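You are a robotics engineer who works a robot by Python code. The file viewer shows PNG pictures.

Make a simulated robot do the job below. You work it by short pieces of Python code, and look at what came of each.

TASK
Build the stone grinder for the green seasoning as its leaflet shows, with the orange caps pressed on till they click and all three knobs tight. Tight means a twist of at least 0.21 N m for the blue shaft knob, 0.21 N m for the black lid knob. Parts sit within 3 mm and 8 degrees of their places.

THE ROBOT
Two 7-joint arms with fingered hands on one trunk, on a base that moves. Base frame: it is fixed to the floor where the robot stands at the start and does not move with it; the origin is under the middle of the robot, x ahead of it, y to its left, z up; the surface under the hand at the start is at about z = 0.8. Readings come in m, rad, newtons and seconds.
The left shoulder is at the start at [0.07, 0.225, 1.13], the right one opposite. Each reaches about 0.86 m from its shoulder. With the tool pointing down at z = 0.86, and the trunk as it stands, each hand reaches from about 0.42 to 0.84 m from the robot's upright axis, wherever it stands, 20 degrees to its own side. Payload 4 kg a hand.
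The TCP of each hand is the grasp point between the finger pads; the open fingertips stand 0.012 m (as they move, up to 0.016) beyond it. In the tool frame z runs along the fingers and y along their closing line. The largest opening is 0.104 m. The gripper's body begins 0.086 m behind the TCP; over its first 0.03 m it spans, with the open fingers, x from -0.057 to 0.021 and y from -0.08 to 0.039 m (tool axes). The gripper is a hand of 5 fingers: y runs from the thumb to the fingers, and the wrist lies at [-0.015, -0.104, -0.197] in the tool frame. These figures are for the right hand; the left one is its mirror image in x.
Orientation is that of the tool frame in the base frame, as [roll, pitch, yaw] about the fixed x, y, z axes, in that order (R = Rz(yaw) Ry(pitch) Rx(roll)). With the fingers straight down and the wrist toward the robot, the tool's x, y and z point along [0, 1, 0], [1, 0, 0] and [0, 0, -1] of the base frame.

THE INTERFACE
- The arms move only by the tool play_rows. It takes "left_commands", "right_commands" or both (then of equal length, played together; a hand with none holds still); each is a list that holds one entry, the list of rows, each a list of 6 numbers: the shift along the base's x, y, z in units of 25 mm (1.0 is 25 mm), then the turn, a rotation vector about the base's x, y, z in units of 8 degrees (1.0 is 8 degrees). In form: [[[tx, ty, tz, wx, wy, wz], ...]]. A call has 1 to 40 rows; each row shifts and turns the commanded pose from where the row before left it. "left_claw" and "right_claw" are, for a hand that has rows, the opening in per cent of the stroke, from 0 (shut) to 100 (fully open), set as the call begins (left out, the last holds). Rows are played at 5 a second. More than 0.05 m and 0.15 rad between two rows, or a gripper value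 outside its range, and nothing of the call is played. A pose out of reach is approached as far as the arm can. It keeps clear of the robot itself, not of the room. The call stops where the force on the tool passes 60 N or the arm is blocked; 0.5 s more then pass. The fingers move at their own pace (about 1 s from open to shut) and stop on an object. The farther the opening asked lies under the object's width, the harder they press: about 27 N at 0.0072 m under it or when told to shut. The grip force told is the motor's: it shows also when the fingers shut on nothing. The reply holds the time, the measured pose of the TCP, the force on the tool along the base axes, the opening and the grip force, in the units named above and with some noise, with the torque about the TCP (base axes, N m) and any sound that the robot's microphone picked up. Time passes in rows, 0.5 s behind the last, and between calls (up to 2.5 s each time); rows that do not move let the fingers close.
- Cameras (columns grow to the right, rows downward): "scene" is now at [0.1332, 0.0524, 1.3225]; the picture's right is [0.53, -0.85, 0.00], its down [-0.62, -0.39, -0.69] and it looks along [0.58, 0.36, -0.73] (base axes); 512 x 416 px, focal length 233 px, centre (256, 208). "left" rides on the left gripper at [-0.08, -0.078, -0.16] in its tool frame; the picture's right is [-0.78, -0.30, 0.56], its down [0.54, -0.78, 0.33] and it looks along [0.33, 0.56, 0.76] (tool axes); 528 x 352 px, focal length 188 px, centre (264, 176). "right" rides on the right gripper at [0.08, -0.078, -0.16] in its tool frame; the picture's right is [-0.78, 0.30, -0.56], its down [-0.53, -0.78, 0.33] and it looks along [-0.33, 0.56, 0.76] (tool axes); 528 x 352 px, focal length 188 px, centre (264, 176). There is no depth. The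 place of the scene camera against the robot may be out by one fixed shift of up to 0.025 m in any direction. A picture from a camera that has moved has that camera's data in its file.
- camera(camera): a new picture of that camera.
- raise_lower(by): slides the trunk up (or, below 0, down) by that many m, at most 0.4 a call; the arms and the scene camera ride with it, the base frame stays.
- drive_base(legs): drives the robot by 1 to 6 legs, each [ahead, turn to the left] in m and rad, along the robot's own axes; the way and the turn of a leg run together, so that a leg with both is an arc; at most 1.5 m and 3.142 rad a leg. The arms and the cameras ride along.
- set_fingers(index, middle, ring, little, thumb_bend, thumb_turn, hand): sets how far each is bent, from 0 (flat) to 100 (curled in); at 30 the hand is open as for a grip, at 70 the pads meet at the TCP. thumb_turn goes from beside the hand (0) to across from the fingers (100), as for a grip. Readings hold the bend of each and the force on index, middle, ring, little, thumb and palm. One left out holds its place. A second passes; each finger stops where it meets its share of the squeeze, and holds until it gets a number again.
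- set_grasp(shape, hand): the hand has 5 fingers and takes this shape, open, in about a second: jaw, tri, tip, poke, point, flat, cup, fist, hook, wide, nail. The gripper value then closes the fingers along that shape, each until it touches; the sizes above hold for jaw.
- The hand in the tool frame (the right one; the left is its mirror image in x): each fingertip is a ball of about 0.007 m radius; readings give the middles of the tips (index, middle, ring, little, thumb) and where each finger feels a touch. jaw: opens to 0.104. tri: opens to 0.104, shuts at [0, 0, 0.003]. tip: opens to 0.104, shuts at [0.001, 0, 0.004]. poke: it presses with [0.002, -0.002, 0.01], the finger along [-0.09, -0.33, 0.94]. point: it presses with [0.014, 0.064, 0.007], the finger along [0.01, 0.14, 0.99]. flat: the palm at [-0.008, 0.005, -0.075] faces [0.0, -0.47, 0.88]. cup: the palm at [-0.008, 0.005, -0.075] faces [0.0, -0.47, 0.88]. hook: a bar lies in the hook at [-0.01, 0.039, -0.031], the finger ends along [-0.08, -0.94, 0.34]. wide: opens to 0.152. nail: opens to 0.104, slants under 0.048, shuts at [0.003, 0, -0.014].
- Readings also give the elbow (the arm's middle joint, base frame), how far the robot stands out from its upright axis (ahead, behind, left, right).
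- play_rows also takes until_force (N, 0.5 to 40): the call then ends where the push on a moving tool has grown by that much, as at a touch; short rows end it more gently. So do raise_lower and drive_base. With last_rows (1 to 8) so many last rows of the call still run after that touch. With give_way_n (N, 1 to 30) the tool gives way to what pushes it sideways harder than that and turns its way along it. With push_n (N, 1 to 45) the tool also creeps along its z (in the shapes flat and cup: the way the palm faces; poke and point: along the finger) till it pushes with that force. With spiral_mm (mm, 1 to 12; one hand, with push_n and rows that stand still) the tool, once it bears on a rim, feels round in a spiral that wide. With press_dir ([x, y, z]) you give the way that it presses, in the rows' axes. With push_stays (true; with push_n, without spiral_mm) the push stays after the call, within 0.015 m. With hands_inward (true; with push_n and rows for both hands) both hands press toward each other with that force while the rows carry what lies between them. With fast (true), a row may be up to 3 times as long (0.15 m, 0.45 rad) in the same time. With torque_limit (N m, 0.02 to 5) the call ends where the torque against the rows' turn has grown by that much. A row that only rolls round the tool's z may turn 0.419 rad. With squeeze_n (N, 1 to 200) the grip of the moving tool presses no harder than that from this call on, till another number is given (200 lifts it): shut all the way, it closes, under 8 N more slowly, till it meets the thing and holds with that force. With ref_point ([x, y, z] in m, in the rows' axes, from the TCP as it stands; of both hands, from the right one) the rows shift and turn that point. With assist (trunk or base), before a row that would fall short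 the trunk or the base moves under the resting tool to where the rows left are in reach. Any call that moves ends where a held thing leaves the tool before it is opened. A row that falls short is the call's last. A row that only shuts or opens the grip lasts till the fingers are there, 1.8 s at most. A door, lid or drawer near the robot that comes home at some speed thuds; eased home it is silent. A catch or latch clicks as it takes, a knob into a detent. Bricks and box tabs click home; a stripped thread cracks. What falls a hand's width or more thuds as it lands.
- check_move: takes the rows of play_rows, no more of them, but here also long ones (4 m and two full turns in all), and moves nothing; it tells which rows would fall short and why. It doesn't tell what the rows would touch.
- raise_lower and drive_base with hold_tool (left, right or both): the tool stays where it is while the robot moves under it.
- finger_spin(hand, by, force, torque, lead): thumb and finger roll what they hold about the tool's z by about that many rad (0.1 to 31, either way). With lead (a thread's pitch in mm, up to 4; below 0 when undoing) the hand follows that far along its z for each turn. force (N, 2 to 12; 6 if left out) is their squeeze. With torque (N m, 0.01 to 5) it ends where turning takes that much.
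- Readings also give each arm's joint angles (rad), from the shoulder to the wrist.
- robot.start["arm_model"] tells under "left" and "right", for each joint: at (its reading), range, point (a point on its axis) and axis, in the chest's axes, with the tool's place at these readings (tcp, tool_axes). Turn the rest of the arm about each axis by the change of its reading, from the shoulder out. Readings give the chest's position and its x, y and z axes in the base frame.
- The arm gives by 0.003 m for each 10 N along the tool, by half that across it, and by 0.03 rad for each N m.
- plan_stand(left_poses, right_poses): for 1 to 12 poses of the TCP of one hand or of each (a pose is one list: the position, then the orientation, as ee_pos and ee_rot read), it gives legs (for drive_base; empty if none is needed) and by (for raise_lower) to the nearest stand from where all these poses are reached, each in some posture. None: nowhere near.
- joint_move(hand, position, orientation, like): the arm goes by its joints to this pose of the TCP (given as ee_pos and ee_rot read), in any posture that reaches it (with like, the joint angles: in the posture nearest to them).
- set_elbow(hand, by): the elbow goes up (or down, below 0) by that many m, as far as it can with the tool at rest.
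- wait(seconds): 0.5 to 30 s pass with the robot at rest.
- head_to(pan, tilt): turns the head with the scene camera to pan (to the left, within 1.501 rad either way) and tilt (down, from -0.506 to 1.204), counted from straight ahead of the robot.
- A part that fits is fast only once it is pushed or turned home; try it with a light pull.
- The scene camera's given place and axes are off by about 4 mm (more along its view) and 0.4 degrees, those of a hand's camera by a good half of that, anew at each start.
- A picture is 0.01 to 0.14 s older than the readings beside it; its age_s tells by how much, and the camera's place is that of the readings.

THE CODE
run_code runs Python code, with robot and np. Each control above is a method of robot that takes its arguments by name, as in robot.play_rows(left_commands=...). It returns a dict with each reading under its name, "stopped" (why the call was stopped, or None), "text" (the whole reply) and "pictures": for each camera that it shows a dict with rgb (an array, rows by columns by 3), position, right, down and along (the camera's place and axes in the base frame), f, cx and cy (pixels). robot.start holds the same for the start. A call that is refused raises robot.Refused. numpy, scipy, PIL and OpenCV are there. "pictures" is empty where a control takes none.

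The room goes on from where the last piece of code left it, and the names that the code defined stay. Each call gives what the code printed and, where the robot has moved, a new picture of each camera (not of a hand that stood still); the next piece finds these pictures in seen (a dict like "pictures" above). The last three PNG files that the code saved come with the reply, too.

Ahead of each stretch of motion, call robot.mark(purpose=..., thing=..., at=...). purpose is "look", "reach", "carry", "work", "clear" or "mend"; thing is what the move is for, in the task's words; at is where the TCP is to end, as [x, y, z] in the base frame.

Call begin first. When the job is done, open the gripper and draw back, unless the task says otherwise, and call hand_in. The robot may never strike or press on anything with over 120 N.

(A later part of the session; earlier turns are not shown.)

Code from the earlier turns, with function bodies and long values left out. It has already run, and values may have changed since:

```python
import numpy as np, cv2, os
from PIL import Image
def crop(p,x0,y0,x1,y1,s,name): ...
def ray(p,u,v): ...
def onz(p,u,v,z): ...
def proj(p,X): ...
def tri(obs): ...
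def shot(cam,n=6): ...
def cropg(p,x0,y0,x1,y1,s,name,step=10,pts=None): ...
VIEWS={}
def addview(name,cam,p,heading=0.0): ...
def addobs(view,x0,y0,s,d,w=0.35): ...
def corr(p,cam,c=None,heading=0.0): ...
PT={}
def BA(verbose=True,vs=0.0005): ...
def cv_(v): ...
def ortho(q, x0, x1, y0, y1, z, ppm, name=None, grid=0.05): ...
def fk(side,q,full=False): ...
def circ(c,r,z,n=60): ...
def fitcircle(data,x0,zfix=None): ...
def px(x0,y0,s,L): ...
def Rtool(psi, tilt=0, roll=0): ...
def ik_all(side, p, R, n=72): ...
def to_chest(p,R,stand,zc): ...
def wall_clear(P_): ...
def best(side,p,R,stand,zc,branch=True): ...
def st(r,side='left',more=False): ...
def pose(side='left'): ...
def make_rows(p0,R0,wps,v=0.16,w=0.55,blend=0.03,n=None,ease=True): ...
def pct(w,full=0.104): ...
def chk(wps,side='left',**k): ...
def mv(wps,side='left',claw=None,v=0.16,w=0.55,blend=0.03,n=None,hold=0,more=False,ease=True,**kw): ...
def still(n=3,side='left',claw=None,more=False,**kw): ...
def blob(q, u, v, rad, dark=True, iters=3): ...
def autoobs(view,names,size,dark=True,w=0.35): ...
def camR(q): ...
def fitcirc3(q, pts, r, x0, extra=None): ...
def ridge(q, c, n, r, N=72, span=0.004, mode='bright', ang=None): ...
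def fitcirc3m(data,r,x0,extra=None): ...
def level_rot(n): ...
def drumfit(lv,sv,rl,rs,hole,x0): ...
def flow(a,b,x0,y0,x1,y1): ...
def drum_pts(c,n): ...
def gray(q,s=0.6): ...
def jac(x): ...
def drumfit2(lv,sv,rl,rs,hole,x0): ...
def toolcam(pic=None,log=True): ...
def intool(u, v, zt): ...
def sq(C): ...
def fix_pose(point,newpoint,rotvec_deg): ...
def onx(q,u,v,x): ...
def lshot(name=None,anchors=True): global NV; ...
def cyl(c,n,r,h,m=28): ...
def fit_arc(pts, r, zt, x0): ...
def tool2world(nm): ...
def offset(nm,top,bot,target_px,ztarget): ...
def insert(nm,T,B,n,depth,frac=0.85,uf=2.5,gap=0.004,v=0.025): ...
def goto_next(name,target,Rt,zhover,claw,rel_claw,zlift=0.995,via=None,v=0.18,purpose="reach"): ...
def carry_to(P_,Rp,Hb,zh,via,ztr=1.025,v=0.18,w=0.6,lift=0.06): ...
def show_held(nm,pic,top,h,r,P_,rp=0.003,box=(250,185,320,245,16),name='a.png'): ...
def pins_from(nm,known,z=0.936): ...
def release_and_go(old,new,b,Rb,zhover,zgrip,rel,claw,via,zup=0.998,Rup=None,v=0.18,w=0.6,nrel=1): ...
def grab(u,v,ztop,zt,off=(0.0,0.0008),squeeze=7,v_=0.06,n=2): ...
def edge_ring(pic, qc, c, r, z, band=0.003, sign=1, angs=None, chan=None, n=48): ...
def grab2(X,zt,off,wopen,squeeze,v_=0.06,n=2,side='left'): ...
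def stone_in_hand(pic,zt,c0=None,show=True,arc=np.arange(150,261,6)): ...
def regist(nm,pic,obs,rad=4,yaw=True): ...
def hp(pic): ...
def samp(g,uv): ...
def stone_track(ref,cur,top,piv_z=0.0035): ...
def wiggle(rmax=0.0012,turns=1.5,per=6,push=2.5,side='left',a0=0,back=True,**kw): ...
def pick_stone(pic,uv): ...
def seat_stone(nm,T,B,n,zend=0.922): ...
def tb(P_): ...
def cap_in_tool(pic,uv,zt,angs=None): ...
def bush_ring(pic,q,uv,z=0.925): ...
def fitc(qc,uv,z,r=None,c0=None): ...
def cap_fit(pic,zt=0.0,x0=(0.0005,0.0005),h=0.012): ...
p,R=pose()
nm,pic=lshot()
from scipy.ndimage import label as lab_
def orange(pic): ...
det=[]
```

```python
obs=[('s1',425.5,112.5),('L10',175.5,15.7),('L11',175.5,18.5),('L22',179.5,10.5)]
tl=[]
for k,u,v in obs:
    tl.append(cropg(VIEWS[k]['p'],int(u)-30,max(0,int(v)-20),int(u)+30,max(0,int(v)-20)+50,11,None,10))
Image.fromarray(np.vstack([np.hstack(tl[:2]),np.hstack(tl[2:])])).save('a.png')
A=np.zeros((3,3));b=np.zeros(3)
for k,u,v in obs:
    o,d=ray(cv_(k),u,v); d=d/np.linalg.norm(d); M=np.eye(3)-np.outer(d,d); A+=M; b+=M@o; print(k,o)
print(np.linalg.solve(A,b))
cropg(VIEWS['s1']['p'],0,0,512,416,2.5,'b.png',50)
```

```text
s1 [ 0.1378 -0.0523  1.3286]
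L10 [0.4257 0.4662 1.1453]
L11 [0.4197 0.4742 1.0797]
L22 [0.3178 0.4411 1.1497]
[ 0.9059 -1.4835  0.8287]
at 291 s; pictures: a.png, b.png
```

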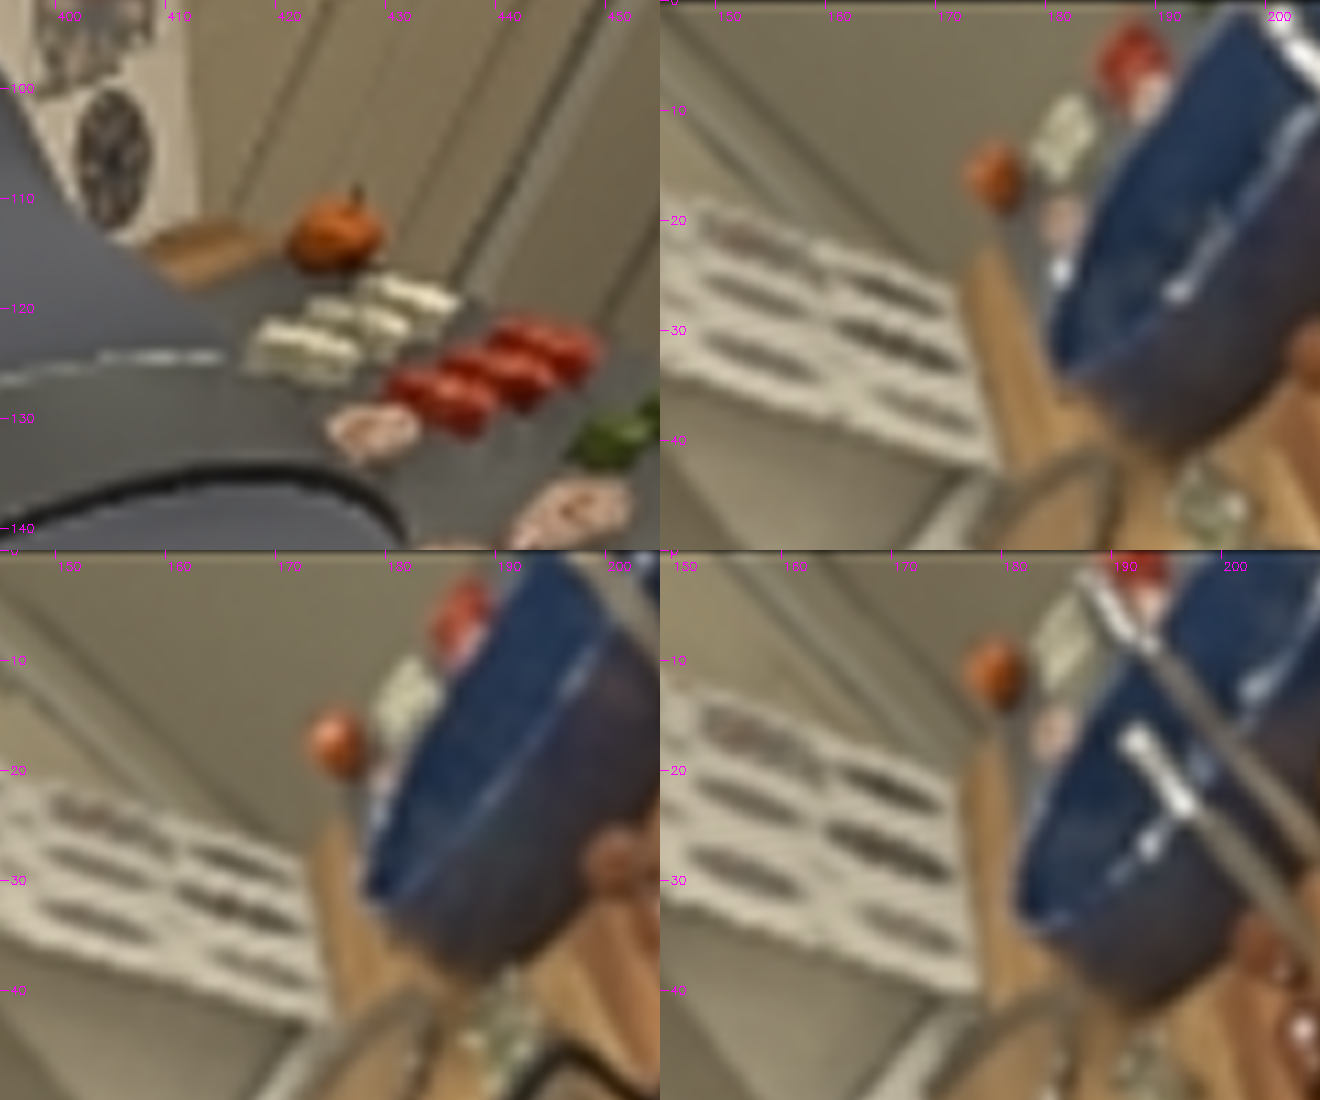

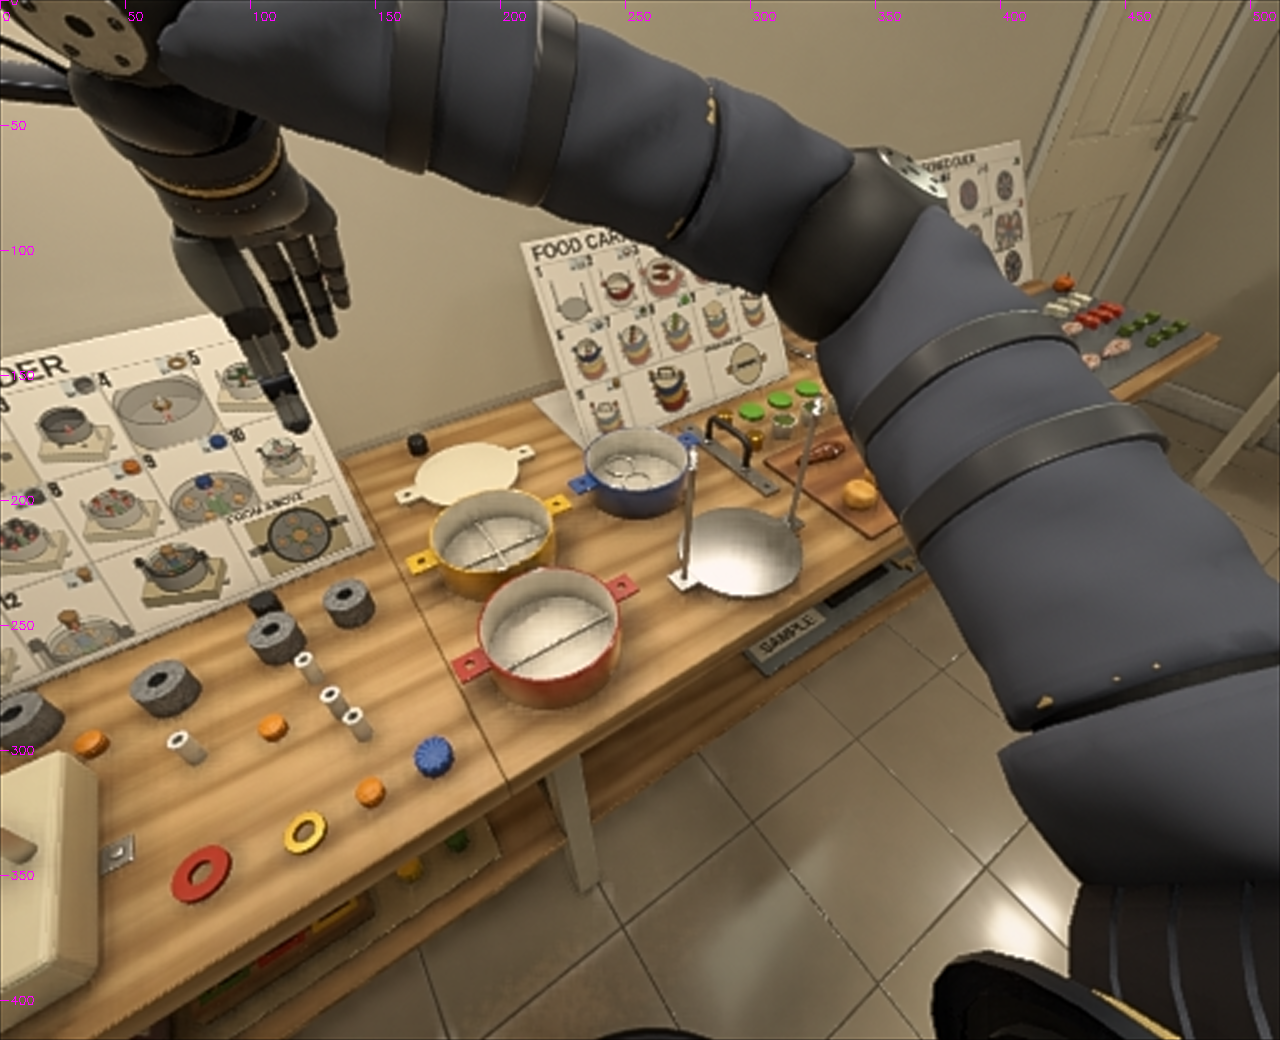

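```python
def br(p,g=1.8):
    e=dict(p); e['rgb']=np.clip(p['rgb'].astype(float)*g,0,255).astype(np.uint8); return e
cropg(br(VIEWS['s1']['p']),60,300,240,416,7,'a.png',20)
cropg(br(VIEWS['L31']['p'],1.3),100,50,260,200,8,'b.png',20)
cropg(VIEWS['s0']['p'],0,0,512,416,2.5,'c.png',50)
```

```text
at 291 s; pictures: a.png, b.png, c.png
```

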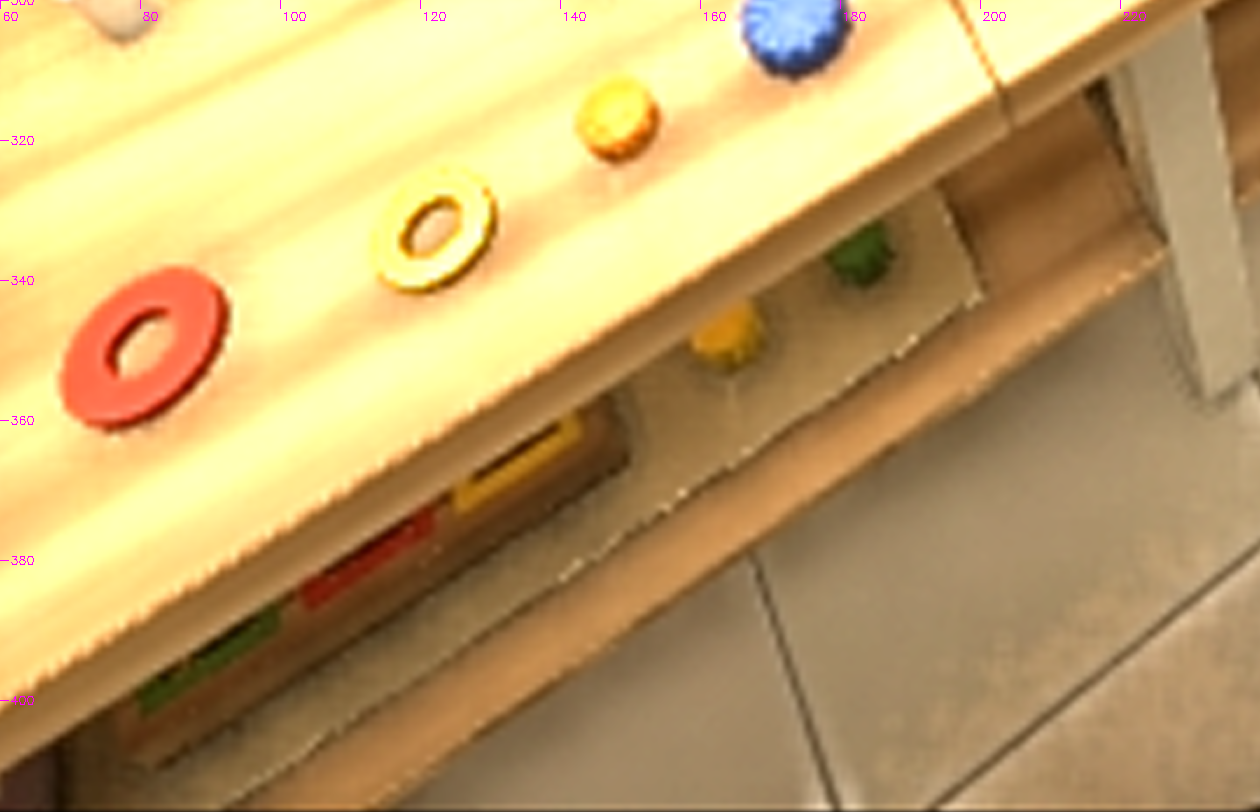

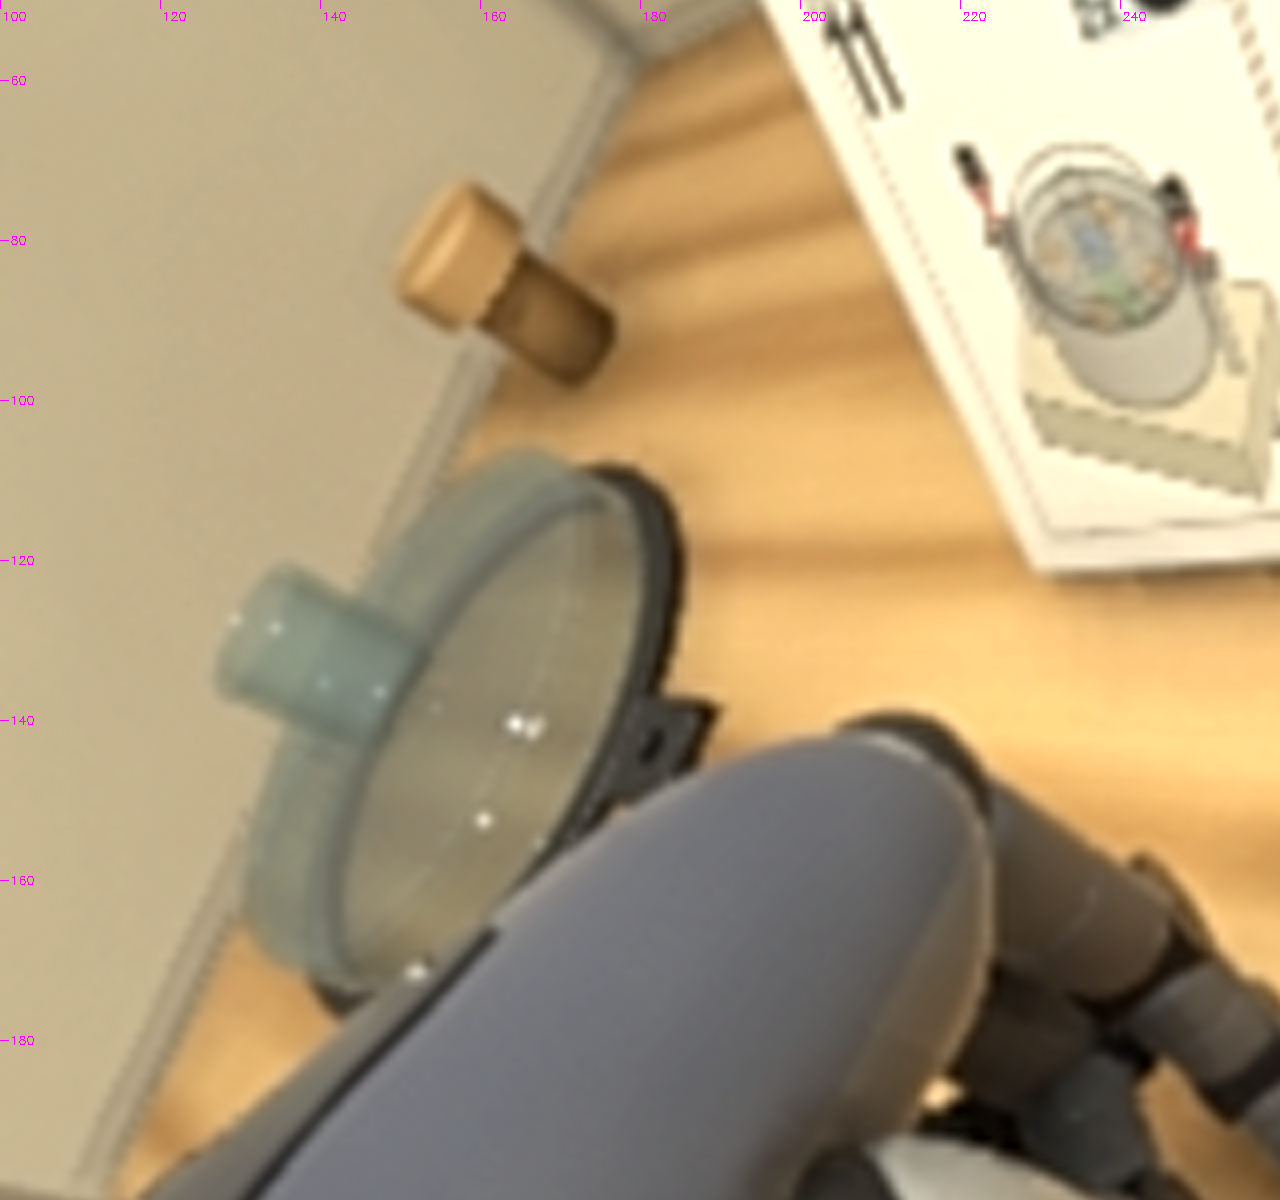

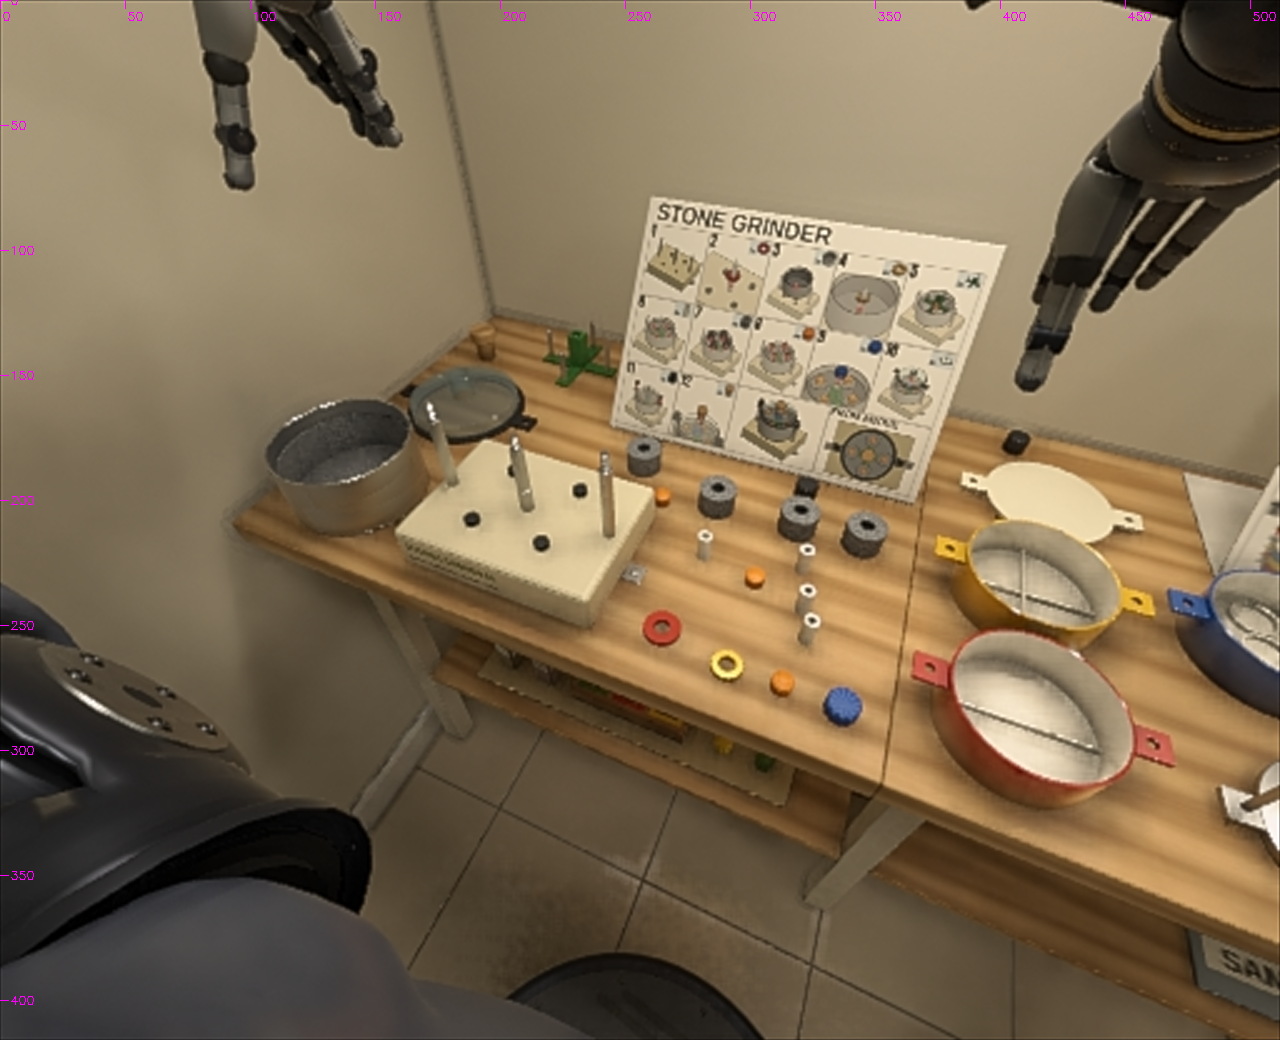

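```python
robot.mark(purpose='clear',thing='orange cap',at=[0.4669,0.3372,0.995])
still(1,claw=pct(0.032))
p,R=pose()
robot.mark(purpose='reach',thing='orange cap',at=[0.5367,0.1403,0.812])
Rg=Rtool(5)
tgt=np.array([0.5367,0.1403,0.812])
wps=[(p+[0,0,0.055],None),([0.515,0.21,0.995],None),([tgt[0],tgt[1]+0.005,0.90],Rg),([tgt[0],tgt[1],0.845],Rg)]
chk(wps+[(tgt,Rg)],v=0.18,w=0.7,blend=0.02)
mv(wps,v=0.18,w=0.7,blend=0.02,more=True)
nm,pic=lshot(); print(proj(cv_(nm),tgt[None])); cropg(pic,240,185,310,245,16,'a.png',10)
```

```text
t 292.7 stop None pos [0.465, 0.3383, 0.9446] rot [3.136, 0.008, 1.783] F [-0.4, 0.7, 0.7] T [-0.02, 0.0, -0.04] w 0.0309 gf 0.1 ff [0.0, 0.0, 0.0, 0.1, 0.0, 0.0]
    left_mean force : [0.03, 0.07, -0.08]
    right_mean force : [-0.15, 0.07, 0.01]
    left joints allow a turn about the tool's z of : [0.698, -1.745]
14 rows; every row is in reach
t 295.8 stop None pos [0.5379, 0.1399, 0.8436] rot [-3.14, -0.004, 1.656] F [0.4, 0.1, -0.3] T [-0.01, 0.04, 0.02] w 0.0309 gf 0.1 ff [0.0, 0.0, 0.0, 0.0, 0.1, 0.0]
    left joints allow a turn about the tool's z of : [1.047, -1.222]
   q [0.707, 0.668, -1.344, 1.82, 0.206, -1.236, 1.375] elbow [0.2884, 0.4146, 1.1023] chest [0.0396, -0.0001, 1.3059] 
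   bend [57.0, 93.0, 95.0, 96.0, 58.0, 100.0] tips [[-0.0002, 0.0231, 0.0039], [0.0085, -0.0043, -0.0469], [0.0245, -0.008, -0.0563], [0.0357, -0.0079, -0.062], [-0.0002, -0.0238, 0.0028]]
   err mm [ 1.2 -0.4 -1.4] deg [ 0.22  0.11 -0.12]
[[282.1477 216.4609]]
at 296 s; pictures: scene, left, a.png
```

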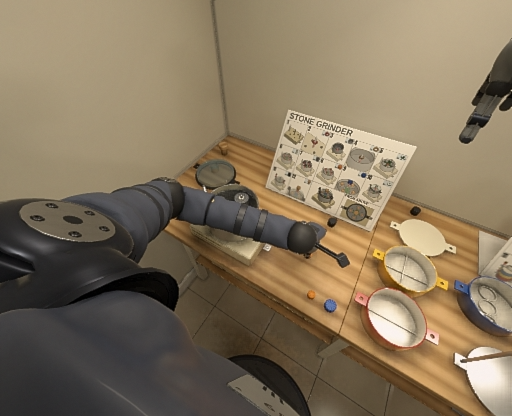

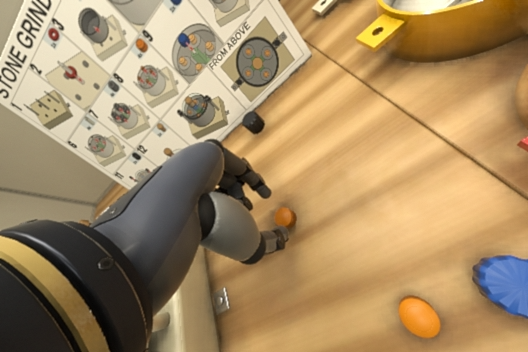

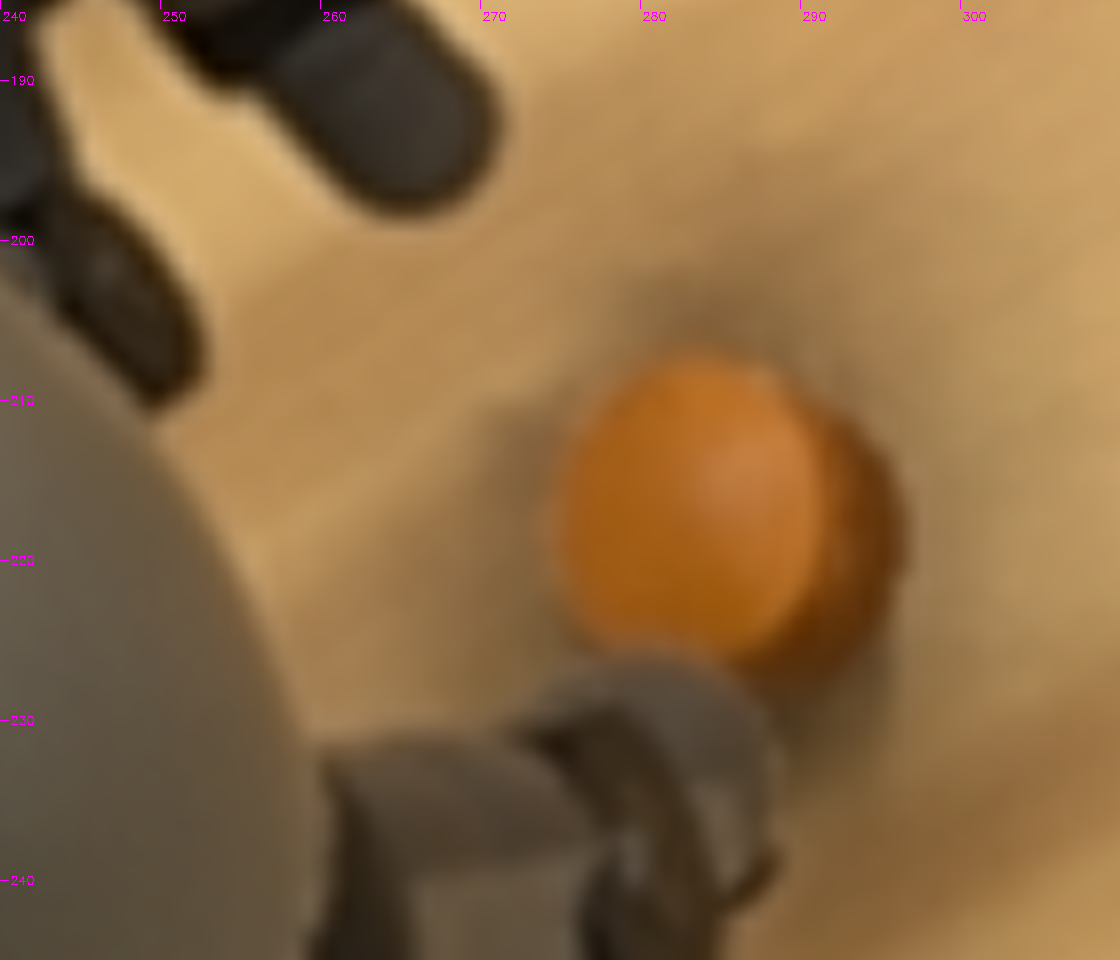

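```python
def pick_cap(uv,side='left'):
    p,R=pose(); pic16=shot('left',8)
    c0,o=cap_in_tool(pic16,uv,p[2]-0.812,angs=np.arange(-40,220,7)); assert np.linalg.norm(c0[:2])<0.006
    r=grab2(c0,0.8122,(-0.0005,-0.0003),None,10,n=3)
    assert r['left_gripper_force']>4 and 0.012<r['left_grip_width']<0.023
    ref=shot('left',8); a,b,_=cap_fit(ref); return ref,a,b
ref,a0,b0=pick_cap((283,217))
robot.mark(purpose='carry',thing='orange cap',at=[0.4504,0.441,0.942])
Rp=Rtool(8)
p,R=pose(); pt=PT['pL']-Rp@np.array([a0[0],a0[1],0])
wps=[(p+[0,0,0.07],None),([0.525,0.22,1.0],None),([pt[0],pt[1],1.002],Rp),([pt[0],pt[1],0.984],Rp)]
chk(wps,v=0.18,w=0.6,blend=0.025); mv(wps,v=0.18,w=0.6,blend=0.025,more=True)
nm,pic=lshot(); print(proj(cv_(nm),np.array([PT[k] for k in ['pF','pL','pN','pR','shaft']]))); cropg(pic,240,185,310,245,16,'a.png',10); cropg(pic,200,120,440,330,5,'c.png',20)
```

```text
cap [-0.0001 -0.0003  0.011 ] 0.43 38
t 297.2 stop None pos [0.5382, 0.1402, 0.8124] rot [-3.14, -0.004, 1.656] F [-0.2, -0.1, 0.7] T [-0.01, 0.0, 0.03] w 0.0309 gf 0.1 ff [0.1, 0.0, 0.0, 0.0, 0.0, 0.0]
    left joints allow a turn about the tool's z of : [1.047, -2.269]
   q [0.667, 0.639, -1.353, 1.733, 0.155, -1.169, 1.391] elbow [0.2832, 0.4045, 1.0933] chest [0.0396, -0.0, 1.3059] 
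   bend [57.0, 93.0, 95.0, 96.0, 58.0, 100.0] tips [[-0.0002, 0.0231, 0.0039], [0.0085, -0.0043, -0.0469], [0.0245, -0.008, -0.0563], [0.0357, -0.0079, -0.062], [-0.0002, -0.0238, 0.0028]]
   err mm [ 0.3 -0.1  0.2] deg [0. 0. 0.]
t 298.8 stop None pos [0.5383, 0.1402, 0.8124] rot [-3.142, -0.004, 1.656] F [-0.5, 0.5, 1.6] T [0.01, 0.0, 0.0] w 0.0159 gf 5.0 ff [4.5, 0.0, 0.0, 0.0, 3.8, 0.0]
    left_mean force : [0.04, 0.01, 0.53]
    left_touch : [[0.0001, 0.0101, 0.0038], None, None, None, [0.0015, -0.0115, 0.0036]]
    right_mean force : [0.0, 0.07, -0.13]
    left joints allow a turn about the tool's z of : [1.047, -2.269]
   q [0.665, 0.639, -1.353, 1.733, 0.154, -1.168, 1.391] elbow [0.2832, 0.4045, 1.0933] chest [0.0395, -0.0, 1.3059] 
   bend [64.0, 98.0, 100.0, 100.0, 62.0, 100.0] tips [[-0.001, 0.0135, 0.004], [0.0081, -0.0046, -0.0542], [0.0251, -0.0068, -0.062], [0.0363, -0.0068, -0.0676], [0.0002, -0.0179, 0.003]]
dome [-0.0003 -0.0011] 0.39 bottom [ 0.0006 -0.0002] 0.27
15 rows; every row is in reach
t 302.3 stop None pos [0.4514, 0.4423, 0.9844] rot [-3.138, 0.002, 1.706] F [0.5, -0.3, 0.4] T [0.02, 0.0, -0.01] w 0.0167 gf 4.6 ff [4.0, 0.0, 0.1, 0.0, 3.5, 0.1]
    left_touch : [[0.0018, 0.0087, 0.0026], None, None, None, [0.002, -0.0122, 0.002]]
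    left joints allow a turn about the tool's z of : [0.175, -2.269]
   q [0.66, 1.714, -1.187, 2.133, 0.733, -0.627, 1.075] elbow [0.0978, 0.554, 1.3346] chest [0.0402, 0.0007, 1.3062] 
   bend [64.0, 99.0, 100.0, 100.0, 63.0, 100.0] tips [[-0.001, 0.0135, 0.004], [0.0094, -0.003, -0.0566], [0.0247, -0.0047, -0.0638], [0.0373, -0.0061, -0.0688], [-0.0015, -0.0179, 0.0026]]
   err mm [-0.1  0.8  0.4] deg [-0.14  0.19 -0.25]
[[308.783  163.2446]
 [290.6408 219.3535]
 [356.9767 243.9089]
 [375.3355 171.7637]
 [324.6327 192.3129]]
at 302 s; pictures: scene, left, a.png, c.png
```

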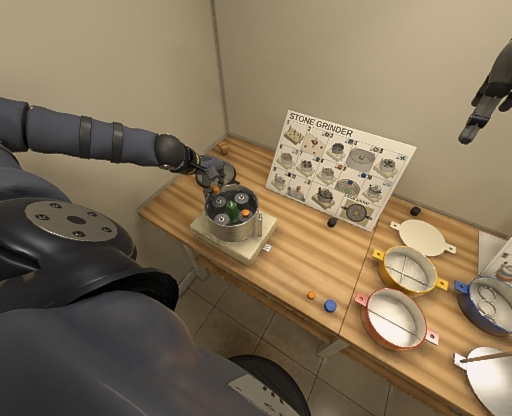

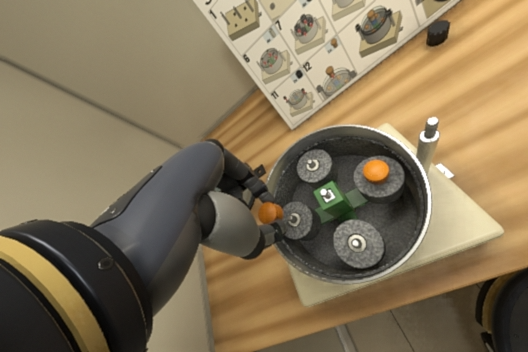

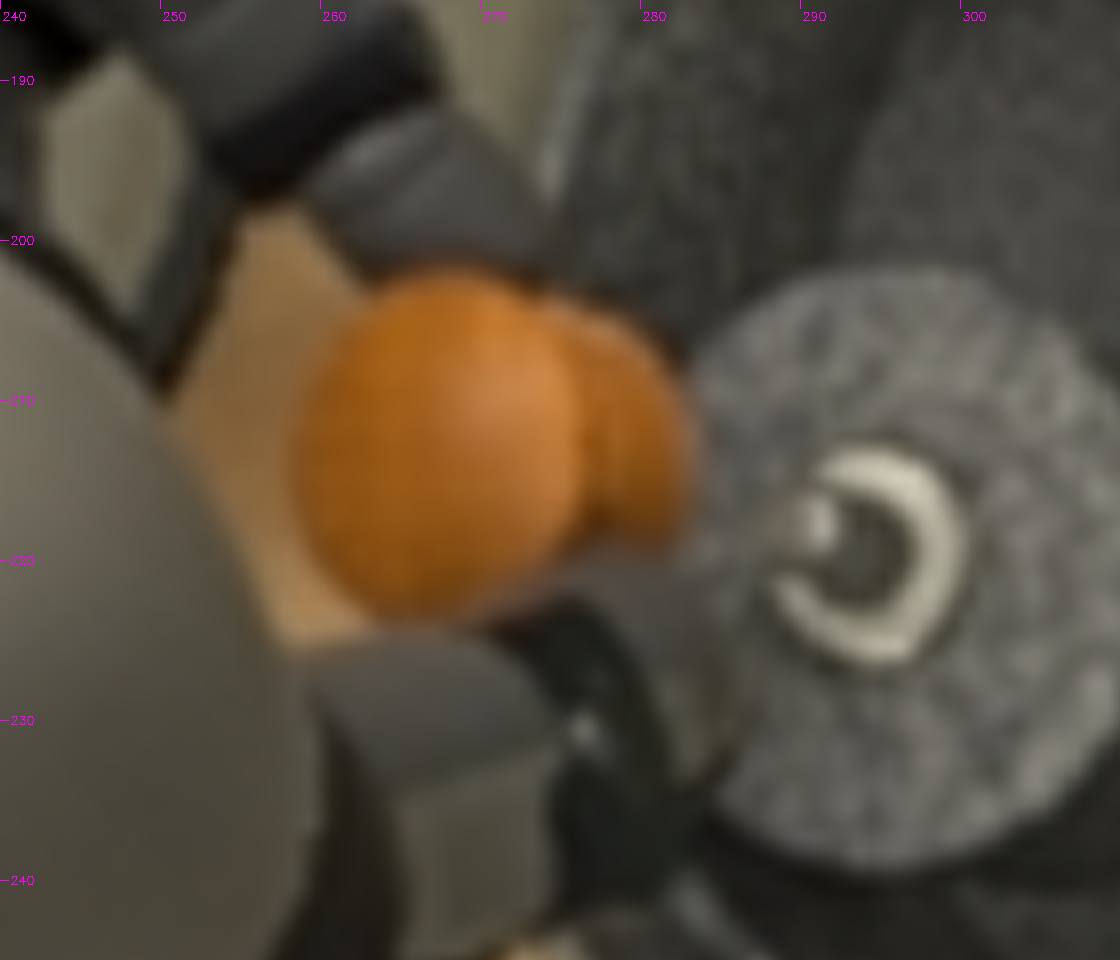

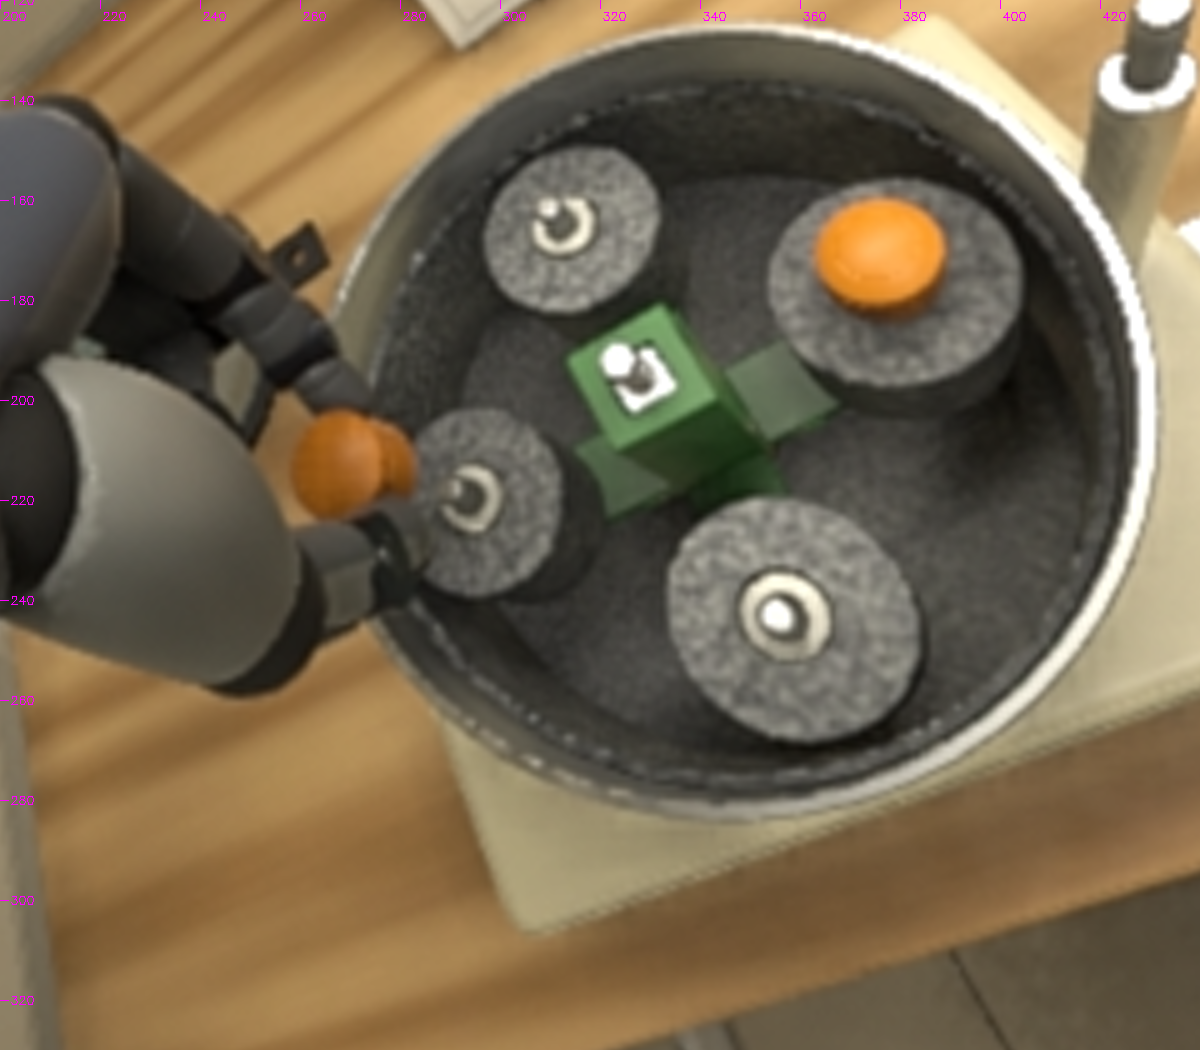

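```python
pic16=shot('left',16); q=cv_(nm)
cap_fit(ref); a,b,o=cap_fit(pic16)
T,o2=bush_ring(pic16,q,(294.3,219.5)); print('pin px pred',proj(q,T[None]), 'pin top seen',onz(q,290.1,217.7,0.936))
x1=cropg(br(ref,1.6),250,192,305,235,13,None,10); x2=cropg(br(pic16,1.6),250,192,305,235,13,None,10,pts=np.vstack([o,o2,proj(q,circ(T,0.003,0.936,16))]))
Image.fromarray(np.hstack([x1,x2])).save('a.png')
pc,Rc=tool2world(nm); print(pc+Rc@np.array([b[0],b[1],0.012]))
```

```text
dome [-0.0002 -0.0011] 0.39 bottom [ 0.0006 -0.0002] 0.29
dome [ 0.0001 -0.0012] 0.45 bottom [ 0.0005 -0.0005] 0.31
bush ring [0.452  0.4414] 0.2
pin px pred [[290.1164 218.2032]] pin top seen [0.4526 0.4413 0.936 ]
[0.4503 0.4424 0.9733]
at 302 s; pictures: a.png
```

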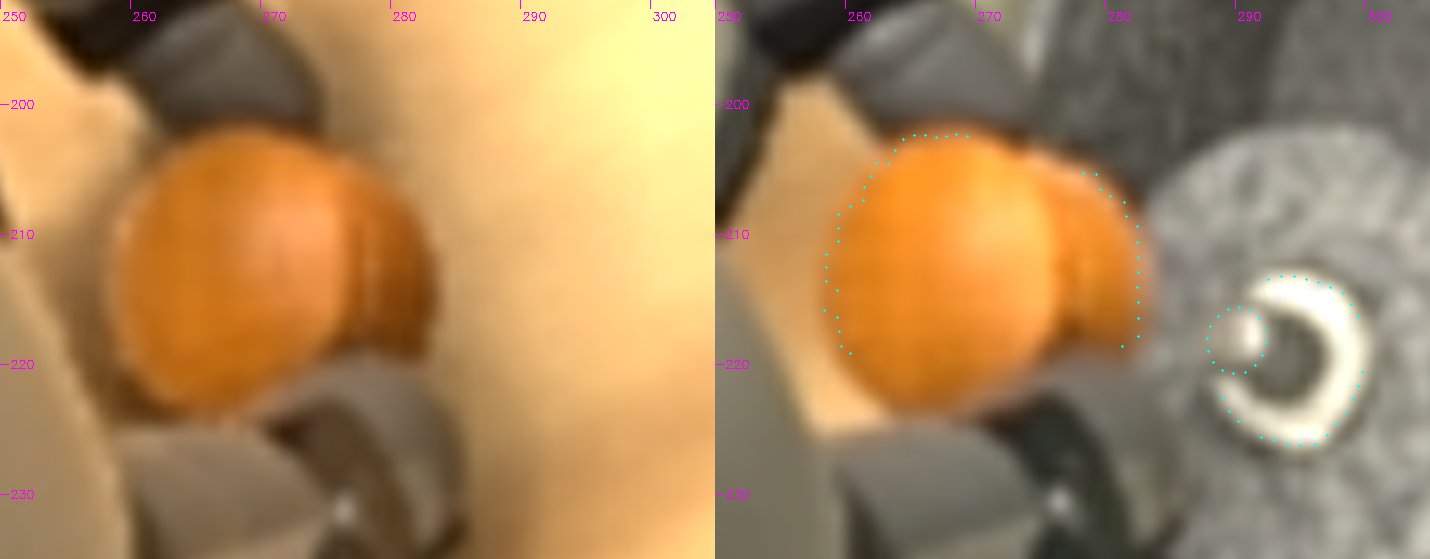

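```python
def cap_on(nm,T,b):
    pc,Rc=tool2world(nm); B=pc+Rc@np.array([b[0],b[1],0.012]); print((T-B)*1000)
    r=insert(nm,T,B,np.array([0,0,1.]),0.0085,gap=0.006,uf=2.5,v=0.02)
    return r
def cap_press(T):
    robot.mark(purpose='work',thing='orange cap',at=[float(T[0]),float(T[1]),0.954])
    p,R=pose(); up=0.958-p[2]; sh=R@np.array([0.0012,0.001,0])
    rows=[[0.]*6,[0,0,0.45*up/0.025,0,0,0],[float(sh[0]/0.025),float(sh[1]/0.025),0.55*up/0.025,0,0,0]]
    st(robot.play_rows(left_commands=[rows],left_claw=pct(0.028)))
    rows=[[0.]*6,[0.]*6]+[[0,0,-0.002/0.025,0,0,0]]*4
    st(robot.play_rows(left_commands=[rows],left_claw=0,squeeze_n=12,until_force=3),more=True)
    print('touch z',pose()[0][2])
    assert 0.951<pose()[0][2]<0.959
    return still(7,push_n=30,more=True)
T=np.array([0.4523,0.4414,0.936])
r=cap_on(nm,T,(0.0001,-0.0011))
nm,pic=lshot(); cropg(pic,240,185,310,245,16,'a.png',10)
c0,o=cap_in_tool(pic,(267,212),0.0,angs=np.arange(-20,131,6))
if pose()[0][2]<0.9435 and r['left_force'][2]<3.5:
    r=cap_press(T)
    nm,pic=lshot(); cropg(pic,240,185,310,245,16,'b.png',10)
```

```text
[  2.6166  -0.5687 -37.2843]
t 305.5 stop stopped in row 12 (left hand): the force on the tool changed by as much as was asked; the commanded pose now lies on the row's line, as far along as the tool got pos [0.4541, 0.4413, 0.9392] rot [-3.138, 0.002, 1.706] F [-0.6, 0.2, 1.2] T [0.01, 0.01, 0.01] w 0.0179 gf 6.2 ff [5.4, 0.0, 0.0, 0.0, 4.9, 0.0]
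    left_touch : [[0.0012, 0.0084, 0.0029], None, None, None, [0.0014, -0.0112, 0.0016]]
    left joints allow a turn about the tool's z of : [0.175, -2.269]
    stopped in row 12 (left hand) : the force on the tool changed by as much as was asked; the commanded pose now lies on the row's line, as far along as the tool got
   q [0.618, 1.621, -1.248, 2.058, 0.562, -0.592, 1.192] elbow [0.1153, 0.5563, 1.3106] chest [0.04, 0.0005, 1.3062] 
   bend [65.0, 100.0, 100.0, 100.0, 62.0, 100.0] tips [[-0.0007, 0.0128, 0.0041], [0.0095, -0.002, -0.0582], [0.0245, -0.0038, -0.0648], [0.037, -0.005, -0.0709], [-0.0011, -0.0165, 0.0025]]
   err mm [ 0.1 -0.4  0.6] deg [0. 0. 0.]
cap [ 0.0013 -0.0006  0.0115] 0.25 26
t 307.1 stop None pos [0.4538, 0.4422, 0.9595] rot [-3.138, 0.002, 1.706] F [-0.4, -0.7, 0.1] T [0.01, 0.03, -0.01] w 0.0294 gf 0.1 ff [0.1, 0.0, 0.0, 0.0, 0.0, 0.0]
    left joints allow a turn about the tool's z of : [0.175, -2.269]
    heard : snap
t 309.8 stop stopped in row 6 (left hand): the force on the tool changed by as much as was asked; the commanded pose now lies on the row's line, as far along as the tool got pos [0.4549, 0.4426, 0.9559] rot [-3.138, 0.002, 1.706] F [-1.2, 1.3, 2.1] T [0.0, 0.0, 0.02] w 0.0 gf 11.4 ff [0.0, 0.0, 0.1, 0.0, 3.6, 0.0]
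    left_touch : [None, None, None, None, [0.0, -0.0055, 0.0082]]
    left joints allow a turn about the tool's z of : [0.175, -2.269]
    stopped in row 6 (left hand) : the force on the tool changed by as much as was asked; the commanded pose now lies on the row's line, as far along as the tool got
   q [0.628, 1.651, -1.218, 2.079, 0.634, -0.606, 1.14] elbow [0.1108, 0.5527, 1.3176] chest [0.0398, 0.0004, 1.3062] 
   bend [69.0, 95.0, 97.0, 98.0, 70.0, 100.0] tips [[-0.0025, 0.0042, 0.0046], [0.0079, -0.0041, -0.0502], [0.0245, -0.0077, -0.0583], [0.036, -0.0083, -0.0642], [0.0012, -0.0079, 0.0041]]
touch z 0.9559
t 311.4 stop None pos [0.4549, 0.4403, 0.9537] rot [3.137, -0.005, 1.706] F [-2.8, -0.2, 28.4] T [0.08, 0.28, 0.05] w 0.0 gf 5.0 ff [0.1, 0.0, 0.1, 0.0, 33.4, 0.0]
    left_mean force : [-1.65, -0.09, 22.74]
    left_touch : [None, None, None, None, [0.0027, -0.0086, 0.0089]]
    right_mean force : [-0.09, 0.05, -0.11]
    left joints allow a turn about the tool's z of : [0.175, -2.269]
   q [0.623, 1.639, -1.22, 2.07, 0.609, -0.602, 1.154] elbow [0.1105, 0.5553, 1.3174] chest [0.0363, -0.0021, 1.3062] 
   bend [70.0, 97.0, 99.0, 99.0, 70.0, 100.0] tips [[-0.0024, 0.0001, 0.0035], [0.0083, -0.0039, -0.0529], [0.025, -0.0053, -0.0607], [0.036, -0.0076, -0.0661], [0.0034, -0.0086, 0.0032]]
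at 311 s; pictures: scene, right, left, a.png, b.png
```

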